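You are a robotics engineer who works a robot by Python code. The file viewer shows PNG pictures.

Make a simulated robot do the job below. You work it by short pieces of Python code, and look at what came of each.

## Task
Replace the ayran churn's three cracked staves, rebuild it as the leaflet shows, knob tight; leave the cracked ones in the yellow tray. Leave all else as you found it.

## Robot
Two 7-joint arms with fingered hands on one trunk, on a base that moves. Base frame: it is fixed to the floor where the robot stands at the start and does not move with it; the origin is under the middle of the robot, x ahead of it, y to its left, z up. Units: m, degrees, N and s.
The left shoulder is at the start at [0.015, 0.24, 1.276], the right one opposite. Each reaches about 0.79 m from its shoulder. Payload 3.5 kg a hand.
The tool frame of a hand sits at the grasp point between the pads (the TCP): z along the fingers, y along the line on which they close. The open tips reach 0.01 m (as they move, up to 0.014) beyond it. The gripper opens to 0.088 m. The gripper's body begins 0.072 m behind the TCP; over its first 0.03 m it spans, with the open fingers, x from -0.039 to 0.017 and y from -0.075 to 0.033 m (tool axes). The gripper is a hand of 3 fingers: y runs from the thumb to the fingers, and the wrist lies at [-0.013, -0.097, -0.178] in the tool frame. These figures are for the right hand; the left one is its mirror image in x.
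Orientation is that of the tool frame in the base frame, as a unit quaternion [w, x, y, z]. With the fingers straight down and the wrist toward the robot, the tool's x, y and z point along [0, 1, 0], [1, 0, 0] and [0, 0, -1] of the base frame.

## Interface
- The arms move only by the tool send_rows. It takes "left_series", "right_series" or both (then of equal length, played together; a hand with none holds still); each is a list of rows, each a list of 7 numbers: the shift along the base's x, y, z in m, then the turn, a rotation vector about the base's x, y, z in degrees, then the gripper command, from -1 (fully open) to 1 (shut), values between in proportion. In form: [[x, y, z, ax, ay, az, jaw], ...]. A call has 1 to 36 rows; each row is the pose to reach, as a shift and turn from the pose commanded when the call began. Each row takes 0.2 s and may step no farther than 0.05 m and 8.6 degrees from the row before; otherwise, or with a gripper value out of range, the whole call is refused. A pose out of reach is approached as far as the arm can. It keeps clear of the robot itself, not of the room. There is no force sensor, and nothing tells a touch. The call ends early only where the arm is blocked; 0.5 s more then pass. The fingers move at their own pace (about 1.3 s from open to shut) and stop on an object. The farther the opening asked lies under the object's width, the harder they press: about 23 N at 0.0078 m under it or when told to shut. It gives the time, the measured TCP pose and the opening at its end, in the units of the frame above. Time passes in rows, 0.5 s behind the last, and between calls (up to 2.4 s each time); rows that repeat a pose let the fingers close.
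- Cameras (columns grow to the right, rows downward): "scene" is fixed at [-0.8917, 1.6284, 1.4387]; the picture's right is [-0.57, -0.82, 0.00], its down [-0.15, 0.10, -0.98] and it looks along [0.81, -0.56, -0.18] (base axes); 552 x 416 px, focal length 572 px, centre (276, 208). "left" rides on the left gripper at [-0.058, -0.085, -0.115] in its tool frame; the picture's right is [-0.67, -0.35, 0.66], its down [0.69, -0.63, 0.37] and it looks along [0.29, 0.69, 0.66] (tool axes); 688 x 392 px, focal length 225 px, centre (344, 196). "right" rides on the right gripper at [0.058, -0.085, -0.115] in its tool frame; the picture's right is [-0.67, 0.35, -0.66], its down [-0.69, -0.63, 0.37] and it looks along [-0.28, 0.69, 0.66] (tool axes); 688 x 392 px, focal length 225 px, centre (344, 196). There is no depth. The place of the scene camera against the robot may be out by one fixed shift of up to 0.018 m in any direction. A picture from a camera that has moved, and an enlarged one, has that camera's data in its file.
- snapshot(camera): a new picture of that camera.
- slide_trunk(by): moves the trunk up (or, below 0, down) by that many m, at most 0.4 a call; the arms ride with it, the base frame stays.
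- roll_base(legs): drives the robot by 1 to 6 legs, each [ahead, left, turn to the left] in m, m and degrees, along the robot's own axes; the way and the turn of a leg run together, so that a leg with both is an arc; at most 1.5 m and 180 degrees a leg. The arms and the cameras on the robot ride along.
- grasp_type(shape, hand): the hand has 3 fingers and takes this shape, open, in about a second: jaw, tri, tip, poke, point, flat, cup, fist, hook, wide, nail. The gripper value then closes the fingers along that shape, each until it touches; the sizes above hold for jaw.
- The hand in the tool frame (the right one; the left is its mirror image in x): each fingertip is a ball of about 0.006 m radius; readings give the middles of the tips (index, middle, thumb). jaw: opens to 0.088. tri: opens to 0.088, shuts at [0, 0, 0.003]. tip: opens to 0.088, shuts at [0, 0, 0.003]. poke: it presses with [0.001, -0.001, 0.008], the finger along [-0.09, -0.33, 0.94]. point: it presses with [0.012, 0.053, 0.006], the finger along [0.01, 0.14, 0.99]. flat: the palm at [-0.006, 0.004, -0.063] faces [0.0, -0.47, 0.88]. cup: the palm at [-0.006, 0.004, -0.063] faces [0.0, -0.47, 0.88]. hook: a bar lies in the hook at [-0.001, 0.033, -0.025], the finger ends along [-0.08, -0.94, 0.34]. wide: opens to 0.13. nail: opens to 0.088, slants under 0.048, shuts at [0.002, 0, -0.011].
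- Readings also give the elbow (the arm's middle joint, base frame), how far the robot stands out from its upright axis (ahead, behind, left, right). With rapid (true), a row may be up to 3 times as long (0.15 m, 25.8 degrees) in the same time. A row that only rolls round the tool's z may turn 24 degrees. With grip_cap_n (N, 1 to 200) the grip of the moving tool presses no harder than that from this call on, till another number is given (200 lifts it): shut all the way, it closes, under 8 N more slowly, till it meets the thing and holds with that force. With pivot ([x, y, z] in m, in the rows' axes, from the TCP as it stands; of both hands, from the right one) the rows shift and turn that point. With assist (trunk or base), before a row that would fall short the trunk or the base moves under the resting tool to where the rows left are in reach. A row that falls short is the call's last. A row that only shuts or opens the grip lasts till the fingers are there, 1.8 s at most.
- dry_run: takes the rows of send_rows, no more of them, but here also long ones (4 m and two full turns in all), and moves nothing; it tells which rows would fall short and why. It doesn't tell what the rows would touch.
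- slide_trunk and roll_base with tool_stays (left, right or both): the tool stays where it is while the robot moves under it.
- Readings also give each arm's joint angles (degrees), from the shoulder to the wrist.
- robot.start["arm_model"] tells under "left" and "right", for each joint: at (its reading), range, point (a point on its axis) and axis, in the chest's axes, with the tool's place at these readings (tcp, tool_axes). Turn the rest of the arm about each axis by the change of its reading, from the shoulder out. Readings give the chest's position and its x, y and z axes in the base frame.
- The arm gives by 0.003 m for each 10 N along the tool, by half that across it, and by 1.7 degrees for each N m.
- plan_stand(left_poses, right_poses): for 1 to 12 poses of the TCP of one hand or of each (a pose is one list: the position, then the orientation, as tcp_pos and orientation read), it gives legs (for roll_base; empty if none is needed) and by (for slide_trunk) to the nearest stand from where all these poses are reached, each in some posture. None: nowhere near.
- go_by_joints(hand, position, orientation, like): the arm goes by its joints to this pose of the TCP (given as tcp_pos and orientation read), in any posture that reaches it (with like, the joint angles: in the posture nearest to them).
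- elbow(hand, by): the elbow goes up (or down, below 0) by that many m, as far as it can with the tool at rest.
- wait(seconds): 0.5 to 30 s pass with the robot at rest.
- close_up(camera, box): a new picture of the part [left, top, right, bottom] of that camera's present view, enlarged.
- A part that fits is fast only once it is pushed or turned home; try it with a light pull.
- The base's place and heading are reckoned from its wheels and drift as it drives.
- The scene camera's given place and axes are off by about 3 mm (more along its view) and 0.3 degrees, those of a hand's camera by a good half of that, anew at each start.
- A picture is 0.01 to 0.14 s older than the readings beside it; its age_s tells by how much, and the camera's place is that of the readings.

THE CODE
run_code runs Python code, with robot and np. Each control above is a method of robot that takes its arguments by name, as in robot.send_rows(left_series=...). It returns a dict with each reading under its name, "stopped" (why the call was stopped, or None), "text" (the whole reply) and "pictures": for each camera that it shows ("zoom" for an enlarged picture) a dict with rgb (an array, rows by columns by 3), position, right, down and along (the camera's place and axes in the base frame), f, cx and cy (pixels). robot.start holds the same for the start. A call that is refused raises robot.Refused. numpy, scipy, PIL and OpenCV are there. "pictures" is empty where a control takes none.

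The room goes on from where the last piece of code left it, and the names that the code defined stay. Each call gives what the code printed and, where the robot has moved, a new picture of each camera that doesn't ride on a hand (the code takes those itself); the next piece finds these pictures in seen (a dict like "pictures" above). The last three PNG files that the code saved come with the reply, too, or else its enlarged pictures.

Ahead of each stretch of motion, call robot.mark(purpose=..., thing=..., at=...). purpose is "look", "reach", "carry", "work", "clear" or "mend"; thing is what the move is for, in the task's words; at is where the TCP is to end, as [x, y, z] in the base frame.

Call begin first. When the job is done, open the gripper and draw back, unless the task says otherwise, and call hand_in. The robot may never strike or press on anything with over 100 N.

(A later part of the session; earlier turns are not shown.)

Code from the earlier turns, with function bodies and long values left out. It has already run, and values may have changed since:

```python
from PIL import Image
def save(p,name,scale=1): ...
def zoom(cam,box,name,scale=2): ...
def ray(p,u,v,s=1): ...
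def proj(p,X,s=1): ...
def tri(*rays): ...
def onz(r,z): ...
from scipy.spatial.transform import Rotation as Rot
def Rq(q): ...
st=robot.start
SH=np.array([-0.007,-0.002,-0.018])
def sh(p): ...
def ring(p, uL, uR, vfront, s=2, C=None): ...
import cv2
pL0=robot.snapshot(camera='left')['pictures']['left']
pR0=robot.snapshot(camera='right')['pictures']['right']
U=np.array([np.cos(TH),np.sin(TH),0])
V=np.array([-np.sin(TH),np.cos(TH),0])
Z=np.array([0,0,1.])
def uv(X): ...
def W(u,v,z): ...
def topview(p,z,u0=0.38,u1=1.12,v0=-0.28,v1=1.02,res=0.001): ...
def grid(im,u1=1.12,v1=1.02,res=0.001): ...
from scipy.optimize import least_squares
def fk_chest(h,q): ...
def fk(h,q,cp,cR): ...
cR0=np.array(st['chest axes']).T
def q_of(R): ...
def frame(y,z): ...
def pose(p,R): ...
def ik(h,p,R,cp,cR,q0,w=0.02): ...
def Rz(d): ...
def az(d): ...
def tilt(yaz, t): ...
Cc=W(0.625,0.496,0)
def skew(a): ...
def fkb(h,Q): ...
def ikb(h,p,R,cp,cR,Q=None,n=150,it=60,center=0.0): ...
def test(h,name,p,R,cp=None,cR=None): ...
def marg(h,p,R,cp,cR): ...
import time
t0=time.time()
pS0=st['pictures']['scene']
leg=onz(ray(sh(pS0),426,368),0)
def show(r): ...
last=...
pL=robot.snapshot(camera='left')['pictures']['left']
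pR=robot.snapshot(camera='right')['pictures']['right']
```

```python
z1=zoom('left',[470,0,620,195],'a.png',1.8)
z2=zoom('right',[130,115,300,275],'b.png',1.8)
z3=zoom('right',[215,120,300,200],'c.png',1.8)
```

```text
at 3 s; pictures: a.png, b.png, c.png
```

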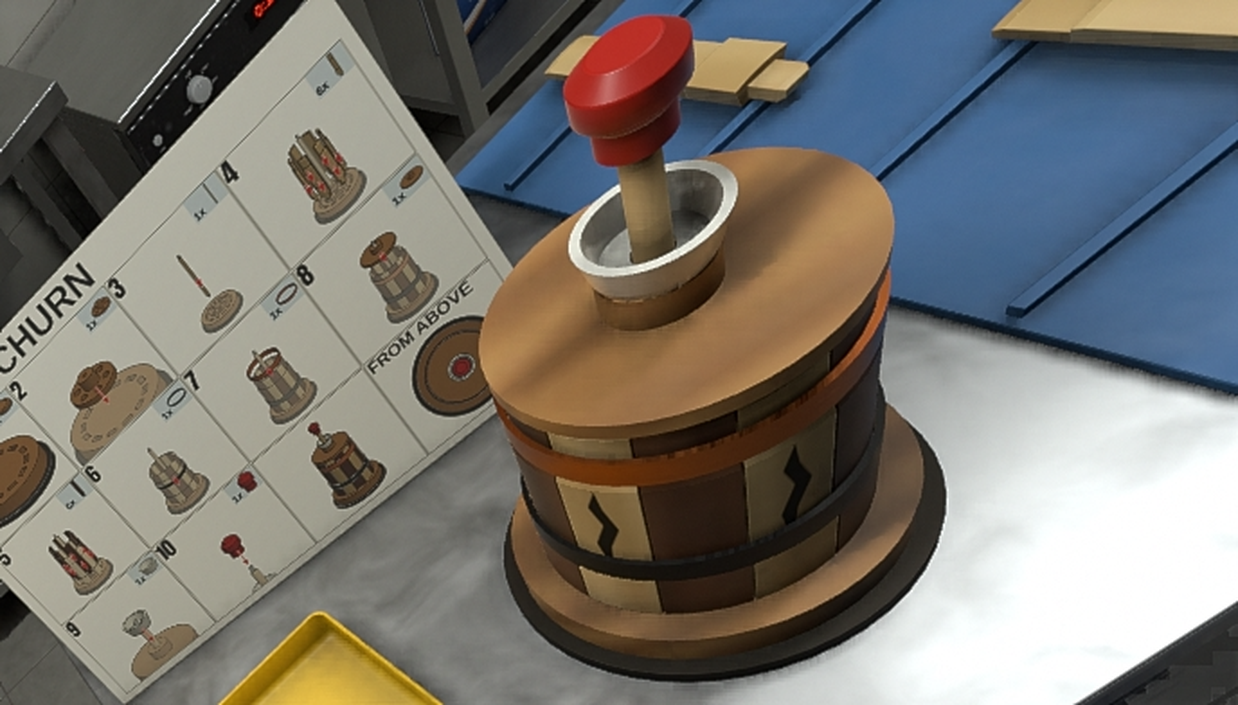

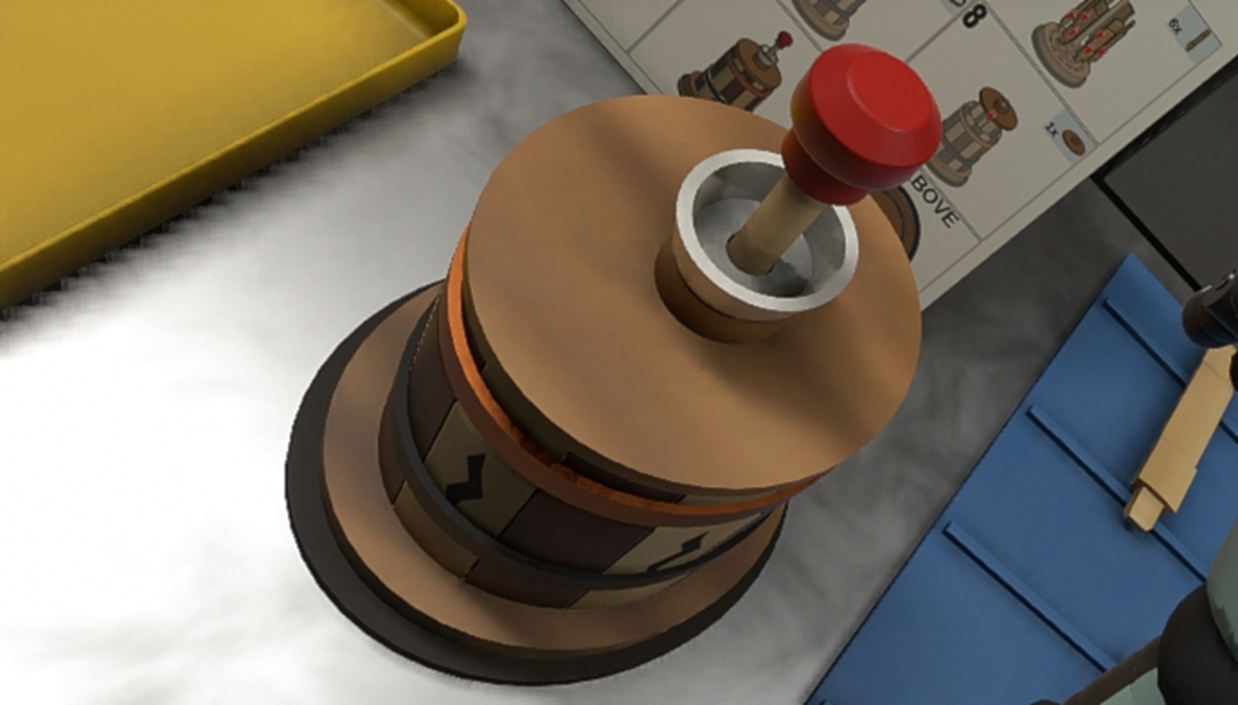

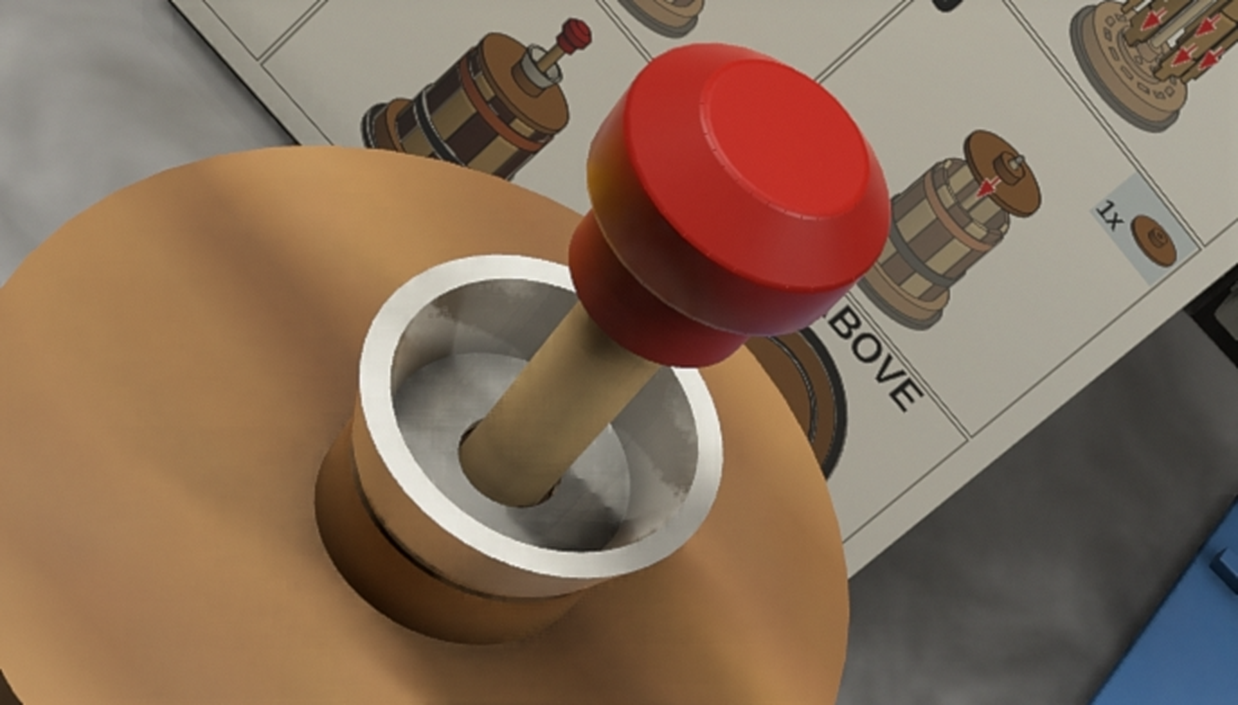

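```python
from scipy.ndimage import map_coordinates, gaussian_filter
def circ(c,r,n=180,nrm=None):
    t=np.linspace(0,2*np.pi,n,endpoint=False)
    a,b=U,V
    if nrm is not None:
        nrm=np.array(nrm)/np.linalg.norm(nrm); a=U-nrm*(U@nrm); a/=np.linalg.norm(a); b=np.cross(nrm,a)
    return np.array(c)+r*(np.cos(t)[:,None]*a+np.sin(t)[:,None]*b)
def overlay(p,curves,name,s=1.8,pts=(),closed=True):
    im=np.array(Image.fromarray(p['rgb']).resize((int(p['rgb'].shape[1]*s),int(p['rgb'].shape[0]*s)),Image.LANCZOS))
    for c in curves:
        q=proj(p,c,s)-0.5; cv2.polylines(im,[np.round(q*16).astype(np.int32)],closed,(0,255,0),1,cv2.LINE_AA,4)
    for X in pts:
        q=proj(p,X,s)-0.5; cv2.drawMarker(im,(int(round(q[0])),int(round(q[1]))),(255,0,255),cv2.MARKER_CROSS,14,1)
    Image.fromarray(im).save(name)
def edges(p,X,w,thr=6):
    q=proj(p,X); t=np.roll(q,-1,0)-np.roll(q,1,0); t/=np.linalg.norm(t,axis=1)[:,None]; n=np.c_[t[:,1],-t[:,0]]
    im=gaussian_filter(p['rgb'].astype(float),(0.7,0.7,0)); ss=np.arange(-w,w+.01,0.25)
    S=q[:,None]+ss[None,:,None]*n[:,None]
    prof=np.stack([map_coordinates(im[...,k],[S[...,1]-0.5,S[...,0]-0.5],order=1,mode='nearest') for k in range(3)],-1)
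    g=np.linalg.norm(np.gradient(prof,0.25,axis=1),axis=2); i=g.argmax(1); H,Wd=im.shape[:2]
    ok=(g.max(1)>thr)&(i>0)&(i<len(ss)-1)&(q[:,0]>3)&(q[:,0]<Wd-3)&(q[:,1]>3)&(q[:,1]<H-3)
    return q+ss[i][:,None]*n,n,ok
def fitc(ps,c,r,free='xyzr',ws=(8,4,2.5),nrm=None,arc=None,verbose=True):
    x=np.r_[c,r].astype(float); idx=['xyzr'.index(k) for k in free]
    for w in ws:
        E=[edges(p,circ(x[:3],x[3],nrm=nrm),w) for p in ps]
        if arc is not None:
            t=np.arange(180)*2.
            E=[(e,n,ok&(((t-a[0])%360)<=(a[1]-a[0]))) for (e,n,ok),a in zip(E,arc)]
        def f(y):
            xx=x.copy(); xx[idx]=y; X=circ(xx[:3],xx[3],nrm=nrm)
            return np.concatenate([((proj(p,X)-e)*n).sum(1)[ok] for p,(e,n,ok) in zip(ps,E)])
        s=least_squares(f,x[idx],loss='cauchy',f_scale=0.6,x_scale=0.001); x[idx]=s.x
    res=f(s.x)
    if verbose: print('  uv',uv(x[:3]),'r %.4f'%x[3],'inl %d/%d'%((abs(res)<0.8).sum(),len(res)))
    return x[:3],x[3]
X,e=tri(ray(z1,624,51,1.8),ray(z3,784,138,1.8)); print('knob top',uv(X),e)
X2,e=tri(ray(z1,653,218,1.8),ray(z3,540,416,1.8)); print('cup',uv(X2),e)
for ps in ([z1],[z2],[z1,z2]):
    print(len(ps))
    fitc(ps,X2+[0,0,0],0.027,free='xyz' if len(ps)==1 else 'xyzr',ws=(4,3,2))
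    fitc(ps,[X2[0],X2[1],X2[2]-0.04],0.070,free='xyz' if len(ps)==1 else 'xyzr')
    fitc(ps,[X2[0],X2[1],X2[2]-0.04-0.1745],0.090,free='xy',ws=(5,3,2))
c=np.r_[X2[:2],0]; dz=X2[2]-1.1305
cur=[circ(c+(z+dz)*Z,r) for z,r in((1.1305,0.027),(1.0905,0.07),(1.062,0.0705),(0.974,0.074),(0.916,0.09),(0.8895,0.1),(1.2085,0.011))]
overlay(z1,cur,'a.png');overlay(z2,cur,'b.png')
```

```text
knob top [0.6291 0.4933 1.2077] [0.001, 0.001]
cup [0.6264 0.4938 1.132 ] [0.0001, 0.0001]
1
  uv [0.6263 0.4956 1.1335] r 0.0270 inl 168/177
  uv [0.6271 0.4951 1.0927] r 0.0700 inl 159/172
  uv [0.6272 0.4955 0.9175] r 0.0900 inl 111/127
1
  uv [0.6261 0.4926 1.1349] r 0.0270 inl 155/156
  uv [0.6268 0.4927 1.0941] r 0.0700 inl 162/169
  uv [0.6273 0.493  0.9175] r 0.0900 inl 101/108
2
  uv [0.6295 0.493  1.1299] r 0.0274 inl 322/333
  uv [0.6296 0.4931 1.0893] r 0.0709 inl 321/341
  uv [0.6274 0.4931 0.9175] r 0.0900 inl 102/182
at 3 s; pictures: a.png, b.png
```

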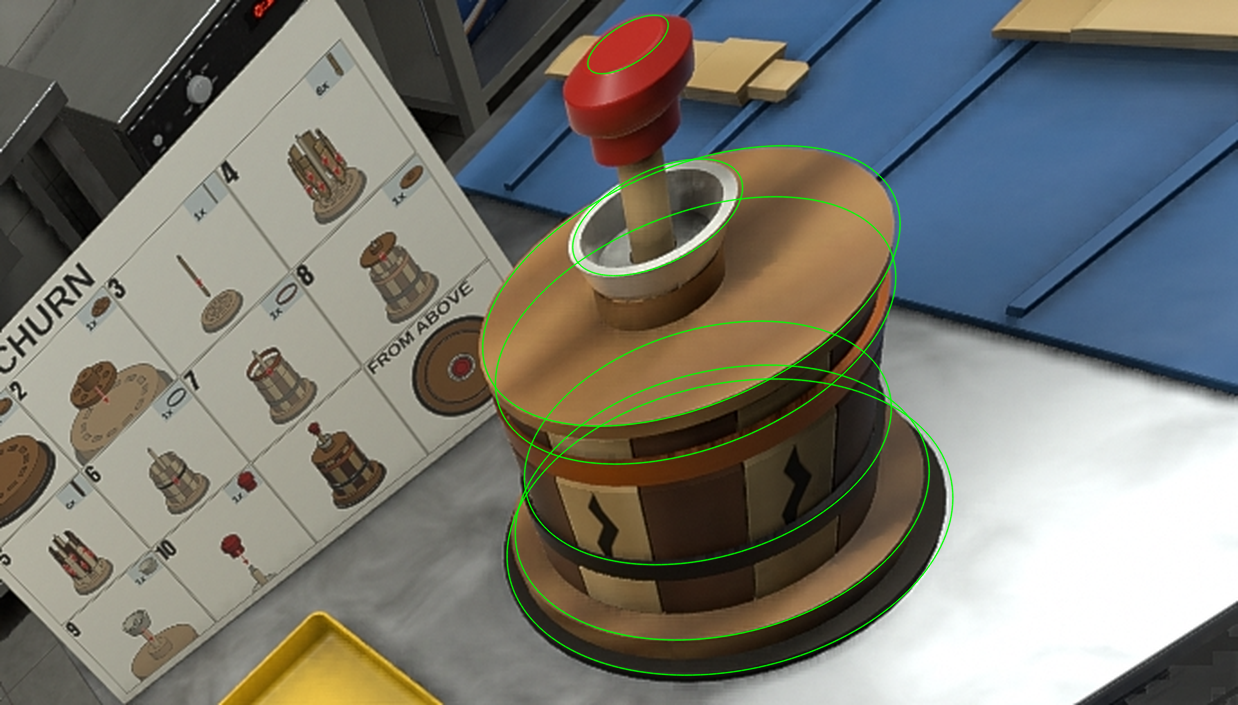

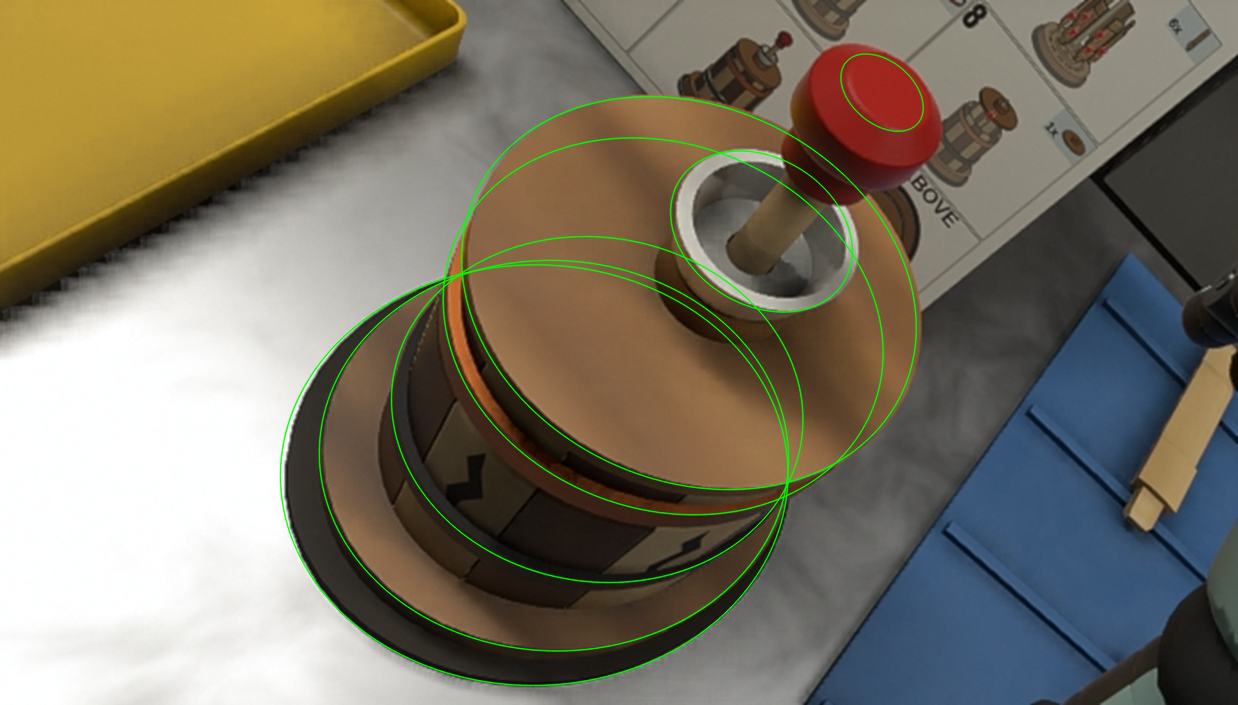

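```python
from scipy.spatial.transform import Slerp
Cc=W(0.628,0.494,0)
CMD={}; JAW={'left':-1.,'right':-1.}
def meas(r,h): return np.array(r[h+'_tcp_pos']),Rq(r[h+'_orientation'])
for h in('left','right'): CMD[h]=meas(last,h)
def jw(w,full=0.088): return float(np.clip(1-2*w/full,-1,1))
def dense(h,wps,blend):
    # wps: (p,R,jaw); None keeps the former value
    P=[CMD[h][0]];Rs=[CMD[h][1]];J=[JAW[h]]
    for p,R,j in wps:
        P.append(P[-1] if p is None else np.array(p,float)); Rs.append(Rs[-1] if R is None else R); J.append(J[-1] if j is None else j)
    return np.array(P),Rs,np.array(J)
def mkpath(h,wps,v=0.04,w=7.5,blend=0.35,vend=None):
    P,Rs,J=dense(h,wps,blend); Qs=Rot.from_matrix(np.array(Rs))
    vv=np.broadcast_to(v,len(P)-1)
    L=np.array([max(np.linalg.norm(P[i+1]-P[i])/vv[i],np.degrees((Qs[i+1]*Qs[i].inv()).magnitude())/w,abs(J[i+1]-J[i])/0.4,0.3) for i in range(len(P)-1)])
    S=np.r_[0,np.cumsum(L)]; sl=Slerp(S,Qs)
    def at(s):
        s=np.clip(s,0,S[-1]); return np.array([np.interp(s,S,P[:,k]) for k in range(3)]),sl(s),np.interp(s,S,J)
    def ev(s):
        for i in range(1,len(S)-1):
            b=min(blend*min(L[i-1],L[i]),2.0)
            if b>0 and abs(s-S[i])<b:
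                t=(s-S[i]+b)/(2*b); a0,a1,a2=at(S[i]-b),at(S[i]),at(S[i]+b)
                p=(1-t)**2*a0[0]+2*t*(1-t)*a1[0]+t*t*a2[0]
                R=Rot.from_rotvec((1-t)**2*(a0[1]*a1[1].inv()).as_rotvec()+t*t*(a2[1]*a1[1].inv()).as_rotvec())*a1[1]
                return p,R,at(s)[2]
        return at(s)
    return ev,S[-1]
def ease(n):
    d=np.ones(n)
    if n>=4: d[0]=0.6;d[-1]=0.5
    return np.cumsum(d)/d.sum()
def plan(left=None,right=None,v=0.04,w=7.5,blend=0.35,n=None,vl=None,vr=None):
    E={h:mkpath(h,x,(vl if h=='left' else vr) or v,w,blend) for h,x in(('left',left),('right',right)) if x}
    T=max(e[1] for e in E.values())
    if n is None: n=int(np.ceil(T-1e-6)); n=max(1,n+(1 if n>=4 else 0))
    return {h:[(lambda a:(a[0],a[1].as_matrix(),a[2]))(ev(t*S)) for t in ease(n)] for h,(ev,S) in E.items()}
def torows(h,seq):
    p0,R0=CMD[h]; return [[float(x) for x in np.r_[p-p0,np.degrees(Rot.from_matrix(R@R0.T).as_rotvec()),j]] for p,R,j in seq]
def rep(r,hs=('left','right')):
    print('t',r['time'],'stopped',r['stopped'])
    for h in hs:
        p,R=meas(r,h); print(' ',h,uv(p),'err mm',((uv(p)-uv(CMD[h][0]))*1000).round(1),'rot',np.degrees(Rot.from_matrix(R@CMD[h][1].T).magnitude()).round(1),'w',r[h+'_width'],'q',np.round(r[h+'_joint angles']).astype(int),'el',uv(r[h+'_elbow']).round(2))
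def run(pl,**kw):
    global last
    n=len(next(iter(pl.values())))
    for a in range(0,n,36):
        args={h+'_series':torows(h,s[a:a+36]) for h,s in pl.items()}
        last=r=robot.send_rows(**args,**kw)
        for h,s in pl.items(): CMD[h]=s[a:a+36][-1][:2]; JAW[h]=s[a:a+36][-1][2]
        head=r['text'].split('time:')[0].strip()
        if head: print('TEXT',head)
        if r['stopped']:
            rep(r,pl.keys()); print(r['text']); raise RuntimeError('stopped')
    rep(r,pl.keys()); return r
def dry(pl):
    n=len(next(iter(pl.values()))); idx=np.unique(np.round(np.linspace(0,n-1,min(n,36))).astype(int))
    r=robot.dry_run(**{h+'_series':torows(h,[s[i] for i in idx]) for h,s in pl.items()}); print('dry',n,r['text']); return r
def go(left=None,right=None,kw={},**k): return run(plan(left,right,**k),**kw)
def grip(left=None,right=None,**kw):
    return run({h:[(CMD[h][0],CMD[h][1],j)] for h,j in(('left',left),('right',right)) if j is not None},**kw)
def mark(purpose,thing,at): robot.mark(purpose=purpose,thing=thing,at=[float(x) for x in at])
def snap(c): return robot.snapshot(camera=c)['pictures'][c]
Rrod=tilt(-10,84); prod=Cc+1.152*Z
pre=prod-0.06*Rrod[:,2]
Rk=tilt(-90,0)
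pl=plan(left=[(Cc+1.255*Z,Rk,jw(0.06))],right=[(pre-0.03*Rrod[:,2]+0.01*Z,tilt(-10,75),jw(0.045)),(pre,Rrod,None)])
dry(pl)
pl2=plan(left=[(Cc+1.255*Z,Rk,jw(0.06)),(Cc+1.199*Z,None,None),(None,tilt(0,0),None),(None,tilt(70,0),None)],right=[(pre,Rrod,None),(prod,None,None)])
dry(pl2)
zF=zoom('scene',[255,85,345,153],'a.png')
```

```text
dry 13 left hand would fall short: row 11, 12, 13 (row 11: joint 1, 5 at its end (1 is at the shoulder); short by 0.019 m and 6.0 degrees; another posture of the arm reaches the last pose; with assist the robot looks for a place from which the rows are in reach)
left fingertips at the last pose, as now bent (base frame): [[0.366, 0.666, 1.256], [0.379, 0.671, 1.255], [0.327, 0.758, 1.257]]
right fingertips at the last pose, as now bent (base frame): [[0.413, 0.671, 1.166], [0.414, 0.671, 1.152], [0.318, 0.643, 1.161]]
dry 36 left hand would fall short: row 11, 12, 13, 14, 15, 16, 17, 18, 19, 20, 21, 22, 23, 24, 25, 26, 27, 28, 29, 30, 31, 32, 33, 34, 35, 36 (row 11: joint 1, 5 at its end (1 is at the shoulder); short by 0.019 m and 6.0 degrees; the last pose is in reach with the trunk moved by -0.05 m; with assist the robot looks for a place from which the rows are in reach)
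left fingertips at the last pose, as now bent (base frame): [[0.349, 0.762, 1.2], [0.335, 0.761, 1.199], [0.354, 0.663, 1.201]]
right fingertips at the last pose, as now bent (base frame): [[0.397, 0.729, 1.159], [0.398, 0.729, 1.145], [0.302, 0.701, 1.154]]
at 3 s; pictures: scene, a.png
```

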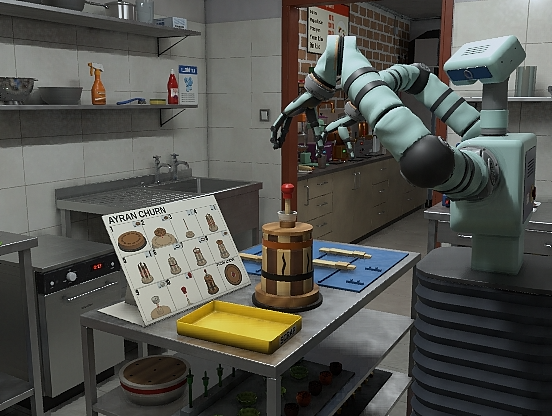

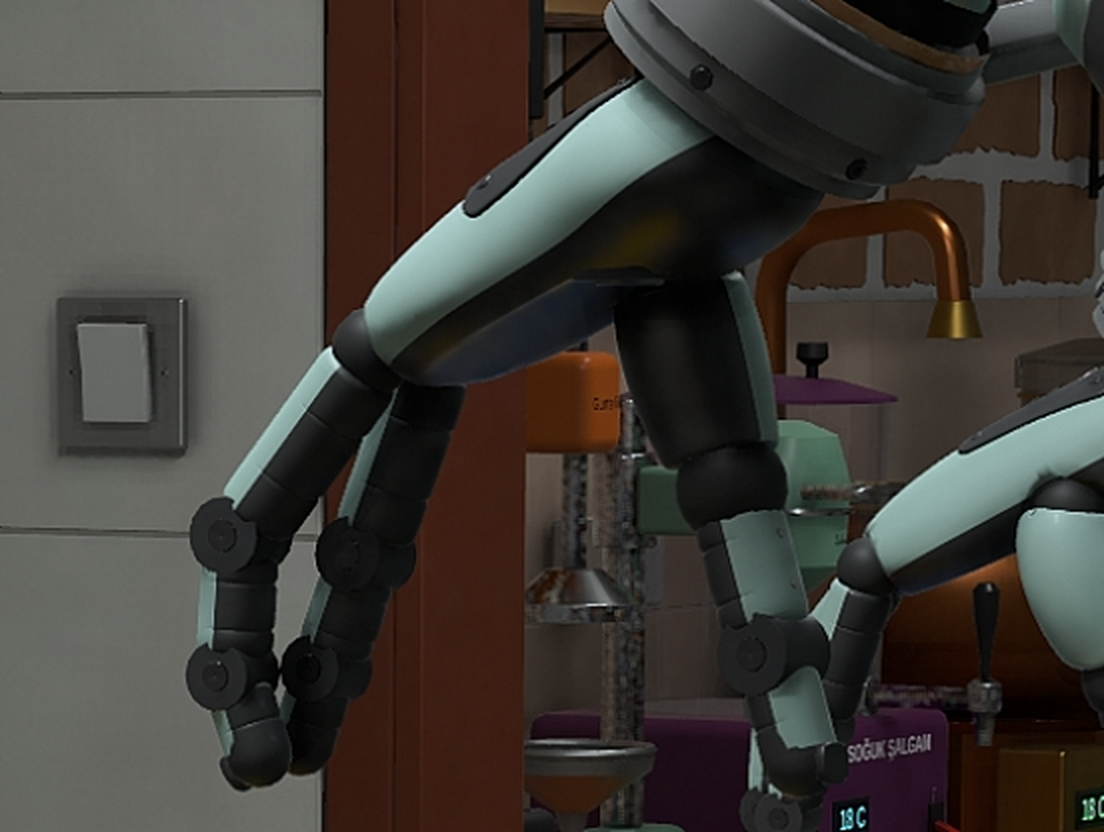

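```python
def chest(r=None):
    r=r or last; return np.array(r['chest position']),np.array(r['chest axes']).T
mark('reach','churn rod',pre)
go(right=[(pre-0.03*Rrod[:,2]+0.01*Z,tilt(-10,75),jw(0.045)),(pre,Rrod,None)])
cp,cR=chest()
pk=Cc+1.27*Z
test('left','k',pk,Rk,cp,cR)
Q,err,mg,el=ikb('left',pk,Rk,cp,cR,Q=[[72,55,-40,88,140,-108,-7]]); print(Q,err,mg)
qa=np.array(last['left_joint angles'])
for t in np.linspace(0,1,7):
    p,R,pts=fk('left',qa+(Q[0]-qa)*t,cp,cR); print(uv(p).round(3),uv(R[:,2]).round(2),uv(pts[3]).round(2))
pR=snap('right'); overlay(pR,[circ(Cc+z*Z,0.007) for z in(1.13,1.15,1.17)],'a.png',pts=[CMD['right'][0]+CMD['right'][1]@np.array(t) for t in last['right_fingertips']])
zz=zoom('scene',[255,165,345,233],'b.png')
```

```text
t 7.1 stopped None
  right [0.6151 0.4329 1.1622] err mm [-2.5 -2.3  3.9] rot 0.2 w 0.0456 q [ 50  28 -54 108   8 -43 155] el [0.39 0.01 1.11]
l k: [  80   50  -35   74  148 -120   -3] m16 el[0.43 0.71 1.3 ] | [ 99  61 -75  74 -74  94  98] m70 el[0.4  0.73 1.39] |  
[[  81.8354   52.3101  -41.0357   73.7978  149.8841 -114.6158   -6.5619]] [0.] [14.1159]
[0.446 0.771 1.344] [ 0.  0. -1.] [0.15 0.87 1.33]
[0.467 0.783 1.313] [-0.02 -0.11 -0.99] [0.17 0.87 1.29]
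[0.503 0.766 1.283] [-0.05 -0.2  -0.98] [0.22 0.87 1.26]
[0.547 0.72  1.261] [-0.08 -0.24 -0.97] [0.27 0.85 1.24]
[0.586 0.652 1.253] [-0.1  -0.21 -0.97] [0.33 0.82 1.25]
[0.614 0.572 1.258] [-0.08 -0.13 -0.99] [0.38 0.77 1.27]
[0.628 0.494 1.27 ] [ 0.  0. -1.] [0.42 0.72 1.31]
at 7 s; pictures: scene, a.png, b.png
```

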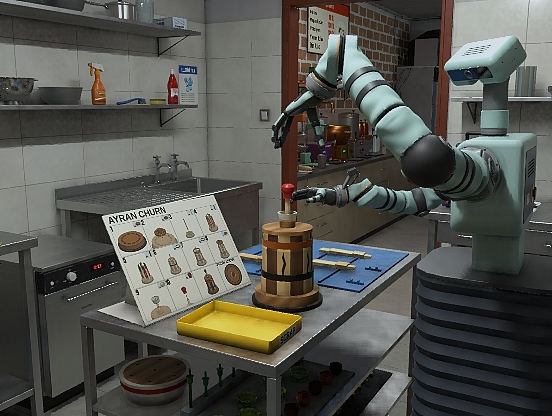

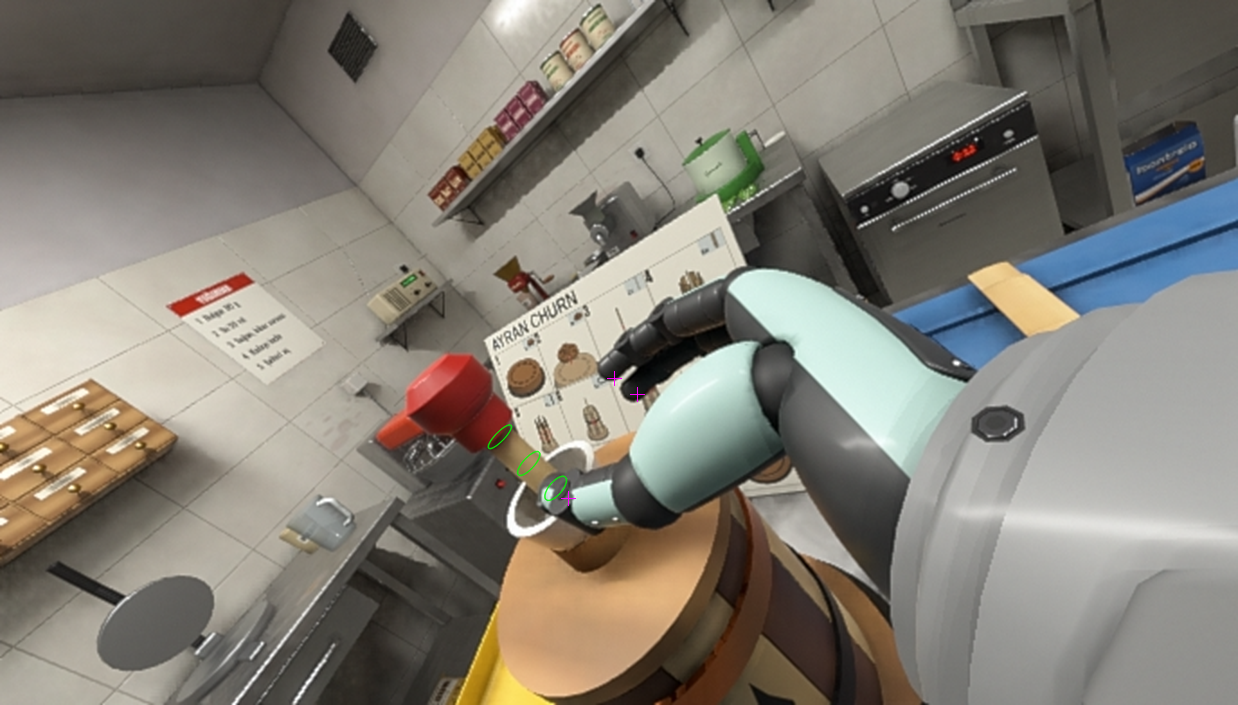

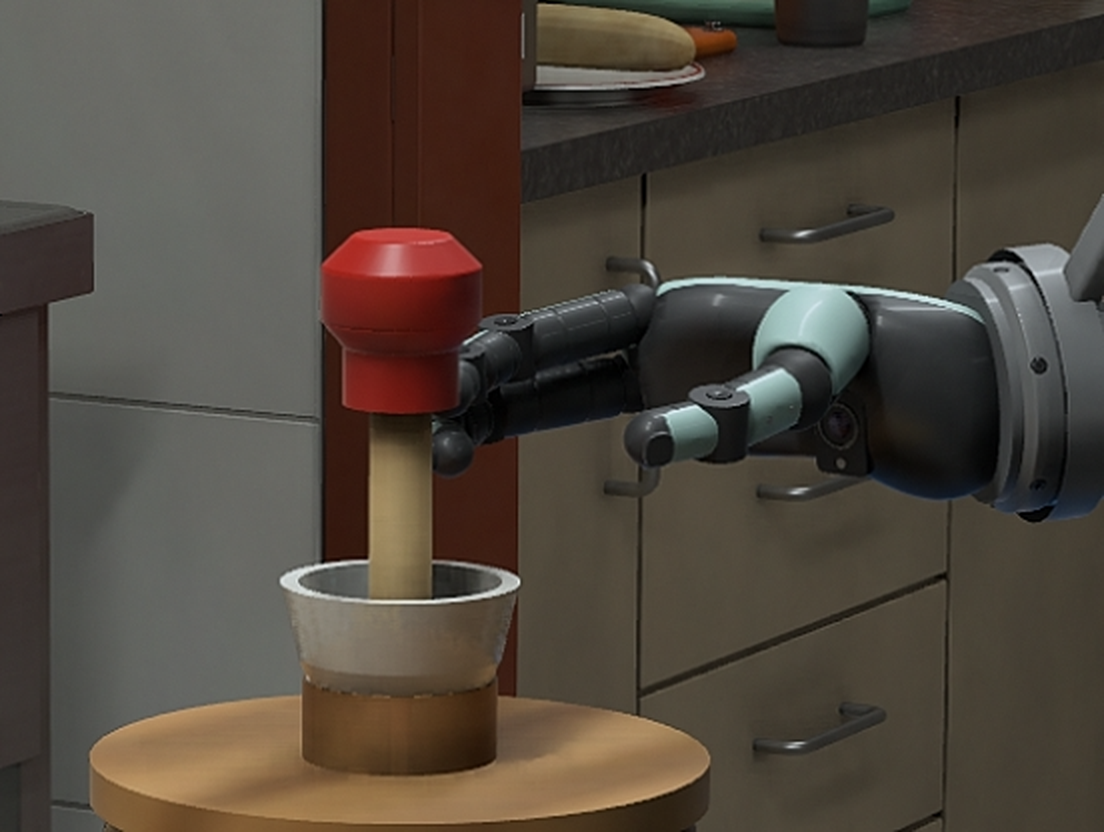

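```python
def tipsW(h,r=None):
    r=r or last; p,R=meas(r,h); return p+np.array(r[h+'_fingertips'])@R.T
def ball(p,X,r=0.006):
    return circ(X,r,40,nrm=X-p['position'])
# scene shift from the churn itself
def fit_scene():
    global SH
    for it in range(3):
        c,r=fitc([sh(zz)],Cc+1.0912*Z,0.0703,free='xy' ,ws=(4,2),verbose=False)
for p,name,X in ((zz,'rim',(400,581)),(zz,'top',(402,236))):
    print(name,X,proj(sh(p),Cc+(1.1315 if name=='rim' else 1.2090)*Z,2))
T=tipsW('right'); print(last['right_fingertips'])
print('tips scene',proj(sh(zz),T,2))
overlay(sh(zz),[ball(sh(zz),t) for t in T]+[circ(Cc+1.1315*Z,0.0272),circ(Cc+1.091*Z,0.0703)],'a.png',2)
zr=zoom('right',[265,185,385,300],'b.png'); overlay(zr,[ball(zr,t) for t in T]+[circ(Cc+1.1315*Z,0.0272),circ(Cc+1.171*Z,0.013)],'b.png')
p,R=meas(last,'right'); print((zr['position']-p)@R, zr['right']@R,zr['down']@R,zr['along']@R)
r0=robot.start; 
for h,pp in(('left',pL0),('right',pR0)):
    p,R=meas(r0,h); print(h,(pp['position']-p)@R, pp['right']@R,pp['down']@R,pp['along']@R)
print(last['text'])
```

```text
rim (400, 581) [388.7273 574.9049]
top (402, 236) [389.8773 232.8466]
[[0.0049, 0.0274, 0.0039], [-0.0084, 0.029, 0.0029], [-0.0002, -0.0291, 0.002]]
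tips scene [[457.922  377.7153]
 [458.316  431.4489]
 [660.8868 422.3608]]
[ 0.0577 -0.0855 -0.1153] [-0.6691  0.35   -0.6556] [-0.6865 -0.6291  0.3648] [-0.2847  0.6941  0.6611]
left [-0.0566 -0.083  -0.1151] [-0.6704 -0.3477  0.6555] [ 0.6842 -0.6314  0.3649] [0.2871 0.6931 0.6613]
right [ 0.0559 -0.0843 -0.1167] [-0.6699  0.35   -0.6548] [-0.686  -0.6291  0.3657] [-0.2841  0.6941  0.6614]
time: 7.1
left_tcp_pos: [0.0665, 0.8901, 1.3421]
left_orientation: [0.0, 0.534, 0.845, -0.001]
left_width: 0.0876
left_shape: jaw
left_fingertips: [[-0.0047, 0.0492, 0.0021], [0.0096, 0.0501, 0.0028], [-0.0003, -0.0505, 0.0005]]
left_joint angles: [-11.1, 96.7, 58.0, 109.1, 138.5, -117.5, 62.2]
left_elbow: [-0.2401, 0.8494, 1.3317]
right_tcp_pos: [0.3654, 0.6575, 1.1622]
right_orientation: [-0.534, 0.447, 0.592, 0.404]
right_width: 0.0456
right_shape: jaw
right_fingertips: [[0.0049, 0.0274, 0.0039], [-0.0084, 0.029, 0.0029], [-0.0002, -0.0291, 0.002]]
right_joint angles: [49.5, 27.6, -53.7, 107.5, 7.7, -42.6, 154.7]
right_elbow: [0.3476, 0.176, 1.1077]
right joints allow a turn about the tool's z of: [60.0, -320.0]
trunk travel left (down, up): [-0.35, 0.105]
robot x, y, heading: [-0.0354, 0.3561, 25.2]
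stands out: [0.545, 0.25, 0.604, 0.385]
chest position: [-0.0535, 0.3462, 1.2739]
chest axes: [[0.9027, 0.429, -0.0323], [-0.4293, 0.9032, -0.0015], [0.0285, 0.0152, 0.9995]]
at 7 s; pictures: a.png, b.png
```

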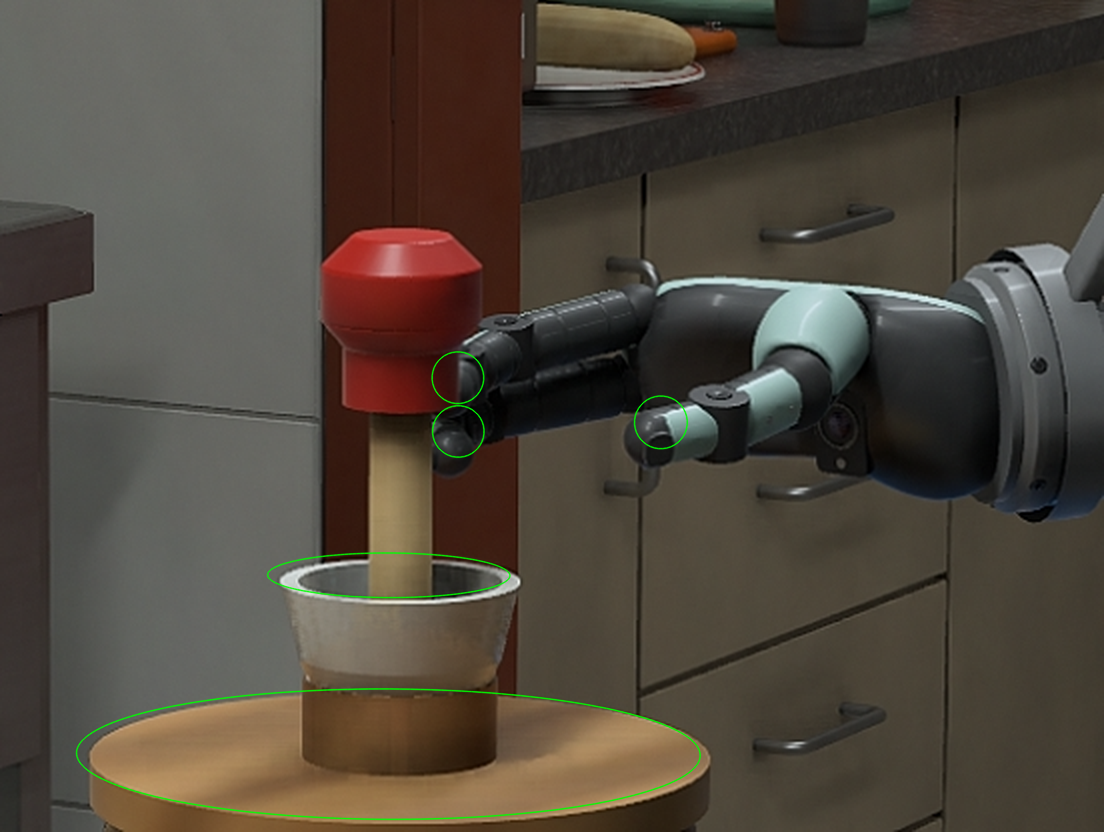

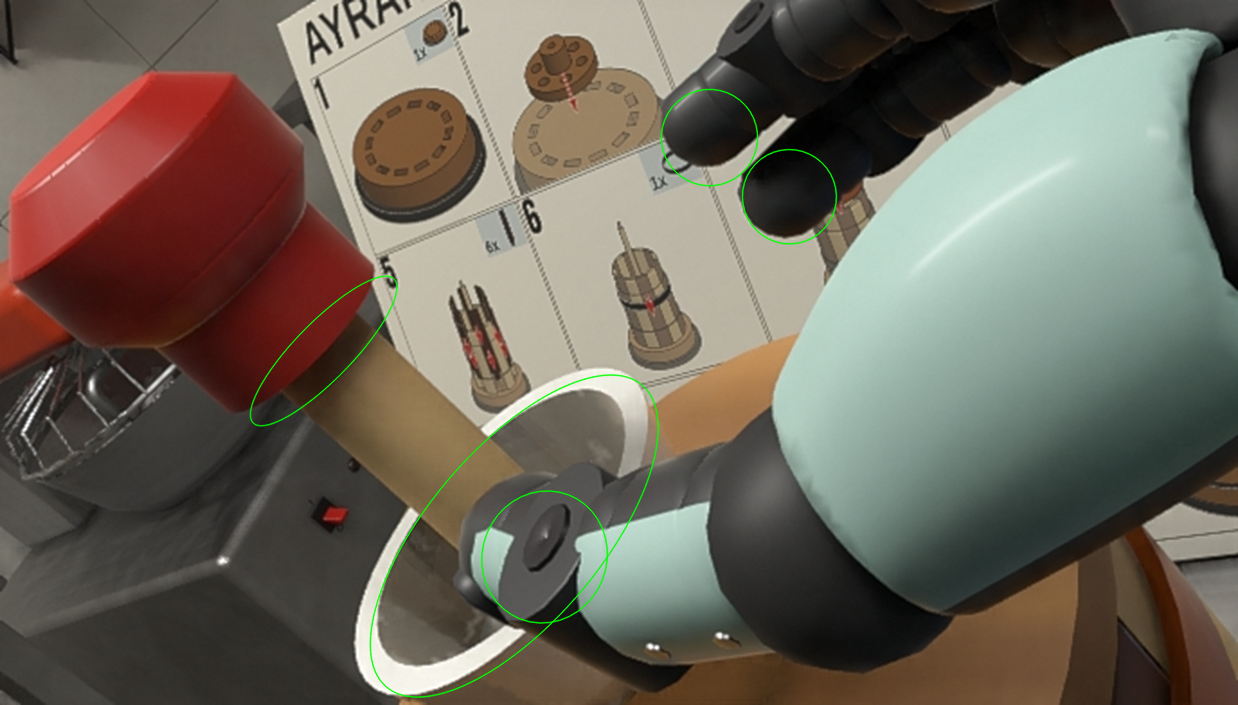

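```python
OBS=[]
def joints(h,p,R,like):
    global last
    last=r=robot.go_by_joints(hand=h,position=[float(x) for x in p],orientation=q_of(R),like=[float(x) for x in like])
    CMD[h]=(np.array(p),R); head=r['text'].split('time:')[0].strip()
    if head: print('TEXT',head)
    rep(r); return r
zr_last=last
mark('reach','knob',pk)
joints('left',pk,Rk,[75,52,-35,76,145,-115,-5])
print([l for l in last['text'].split('\n') if 'allow' in l or 'chest' in l])
def zat(cam,X,half,name=None,s=None):
    p=snap(cam); q=proj(p,X); H,Wd=p['rgb'].shape[:2]; hx=half*Wd/H
    x0=np.clip(q[0]-hx,0,Wd-2*hx); y0=np.clip(q[1]-half,0,H-2*half)
    if cam=='scene':
        q=proj(sh(p),X); x0=np.clip(q[0]-hx,0,Wd-2*hx); y0=np.clip(q[1]-half,0,H-2*half)
    z=robot.close_up(camera=cam,box=[int(x0),int(y0),int(x0+2*hx),int(y0+2*half)])['pictures']['zoom']; z['cam']=cam
    if name: save(z,name,s or (2 if cam=='scene' else 1.8))
    return z
z4=zat('left',Cc+1.13*Z,75,'a.png'); z5=zat('scene',Cc+1.2*Z,35,'b.png'); z6=zat('right',Cc+1.17*Z,100,'c.png')
```

```text
t 10.4 stopped None
  left [0.6277 0.495  1.2697] err mm [-0.3  1.  -0.3] rot 0.3 w 0.0875 q [  80   51  -37   74  149 -118   -4] el [0.43 0.72 1.31]
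  right [0.6156 0.4315 1.1608] err mm [-2.1 -3.7  2.5] rot 0.1 w 0.0456 q [ 49  28 -54 108   8 -43 155] el [0.38 0.01 1.11]
['chest position: [-0.0526, 0.3454, 1.277]', 'chest axes: [[0.9027, 0.429, -0.0321], [-0.4292, 0.9032, -0.0006], [0.0288, 0.0144, 0.9995]]']
at 10 s; pictures: scene, a.png, b.png, c.png
```

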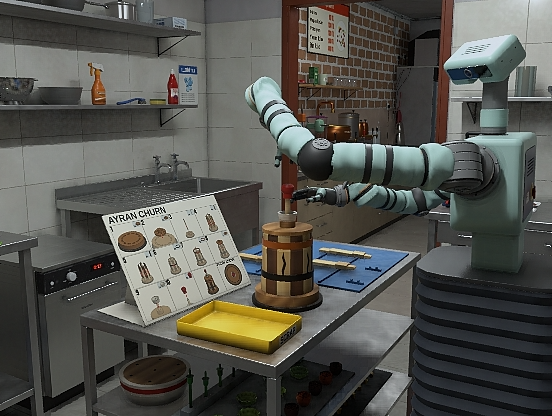

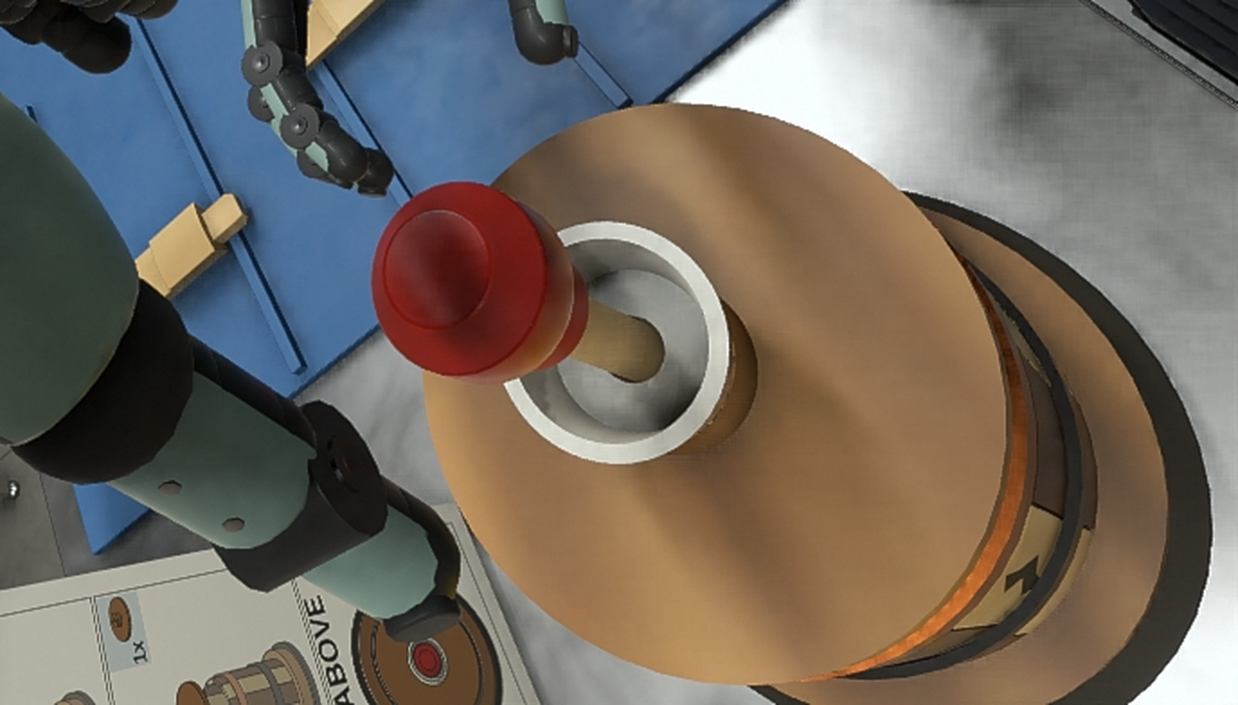

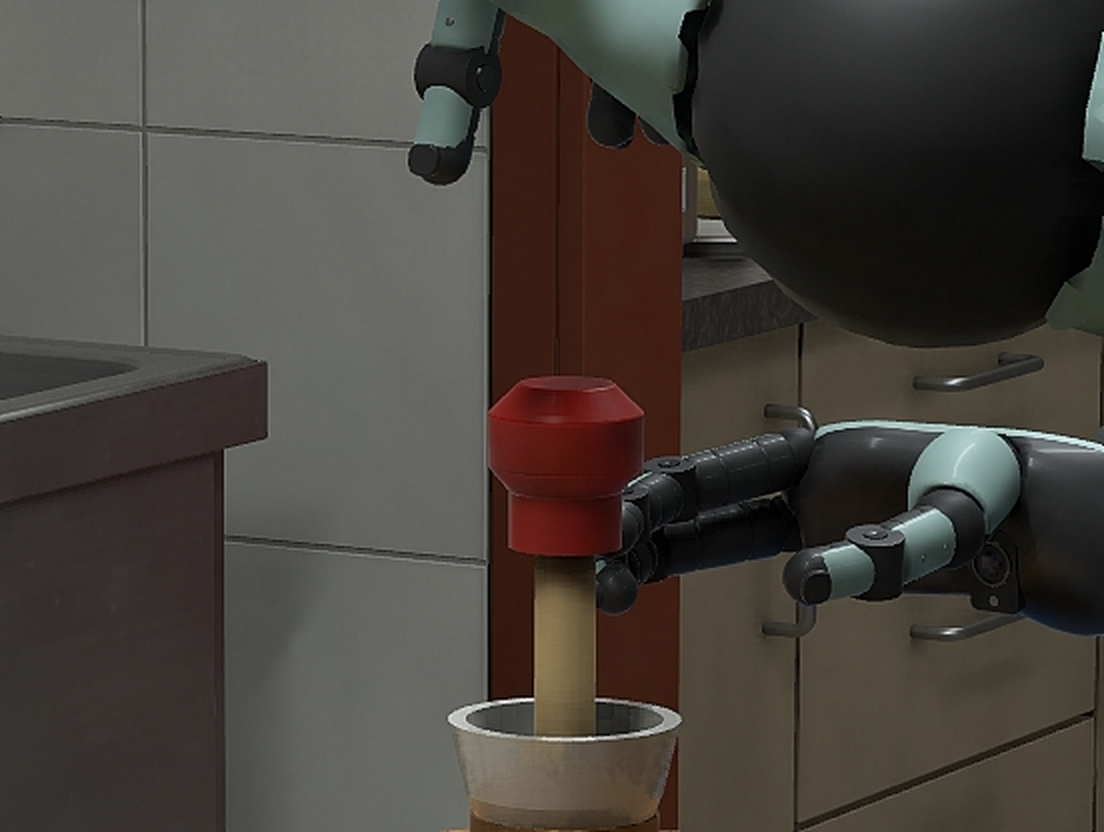

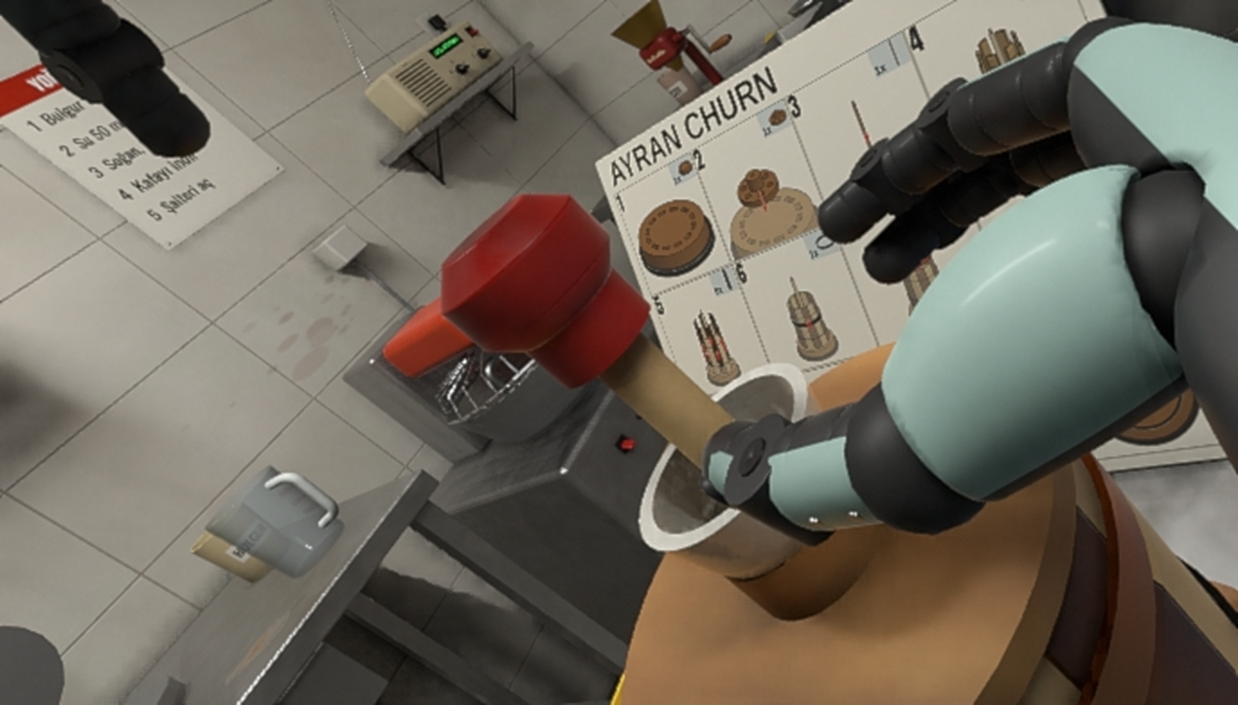

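```python
for z_,c in((z1,'left'),(z2,'right'),(z3,'right'),(zr,'right')): z_['cam']=c
for n,p in(('z1',z1),('z2',z2),('z4',z4),('z6',z6)):
    print(n); fitc([p],Cc+1.1315*Z,0.0272,free='xyz',ws=(10,5,2.5)); fitc([p],Cc+1.091*Z,0.0703,free='xyz',ws=(10,5,2.5))
for h,p in(('left',z4),('right',z6)):
    pp,R=meas(last,h); print(h,(p['position']-pp)@R, p['right']@R,p['down']@R,p['along']@R, uv(p['position']))
print(uv(zr['position']))
TL=tipsW('left');TR=tipsW('right')
overlay(z4,[ball(z4,t) for t in np.r_[TL,TR]]+[circ(Cc+1.1315*Z,0.0272),circ(Cc+1.091*Z,0.0703),circ(Cc+1.209*Z,0.011),circ(Cc+0.9165*Z,0.09)],'a.png')
overlay(sh(z5),[ball(sh(z5),t) for t in np.r_[TL,TR]]+[circ(Cc+1.1315*Z,0.0272),circ(Cc+1.209*Z,0.011)],'b.png',2)
overlay(z6,[ball(z6,t) for t in np.r_[TL,TR]]+[circ(Cc+1.1315*Z,0.0272),circ(Cc+1.091*Z,0.0703),circ(Cc+1.209*Z,0.011)],'c.png')
```

```text
z1
  uv [0.6281 0.494  1.1313] r 0.0272 inl 167/178
  uv [0.6282 0.4942 1.0911] r 0.0703 inl 159/172
z2
  uv [0.6275 0.4927 1.1329] r 0.0272 inl 155/156
  uv [0.6276 0.4928 1.0928] r 0.0703 inl 161/169
z4
  uv [0.6332 0.483  1.1058] r 0.0272 inl 54/91
  uv [0.6287 0.4896 1.092 ] r 0.0703 inl 142/150
z6
  uv [0.6332 0.5047 1.1268] r 0.0272 inl 97/148
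  uv [0.6254 0.4903 1.0951] r 0.0703 inl 50/66
left [-0.0567 -0.0841 -0.1156] [-0.67   -0.3486  0.6553] [ 0.6852 -0.63    0.3656] [0.2855 0.6939 0.661 ] [0.5716 0.5793 1.3855]
right [ 0.059  -0.0859 -0.1168] [-0.6717  0.3479 -0.6541] [-0.6848 -0.6285  0.3688] [-0.2828  0.6956  0.6605] [0.5117 0.3382 1.2316]
[0.5121 0.3406 1.2313]
at 10 s; pictures: a.png, b.png, c.png
```

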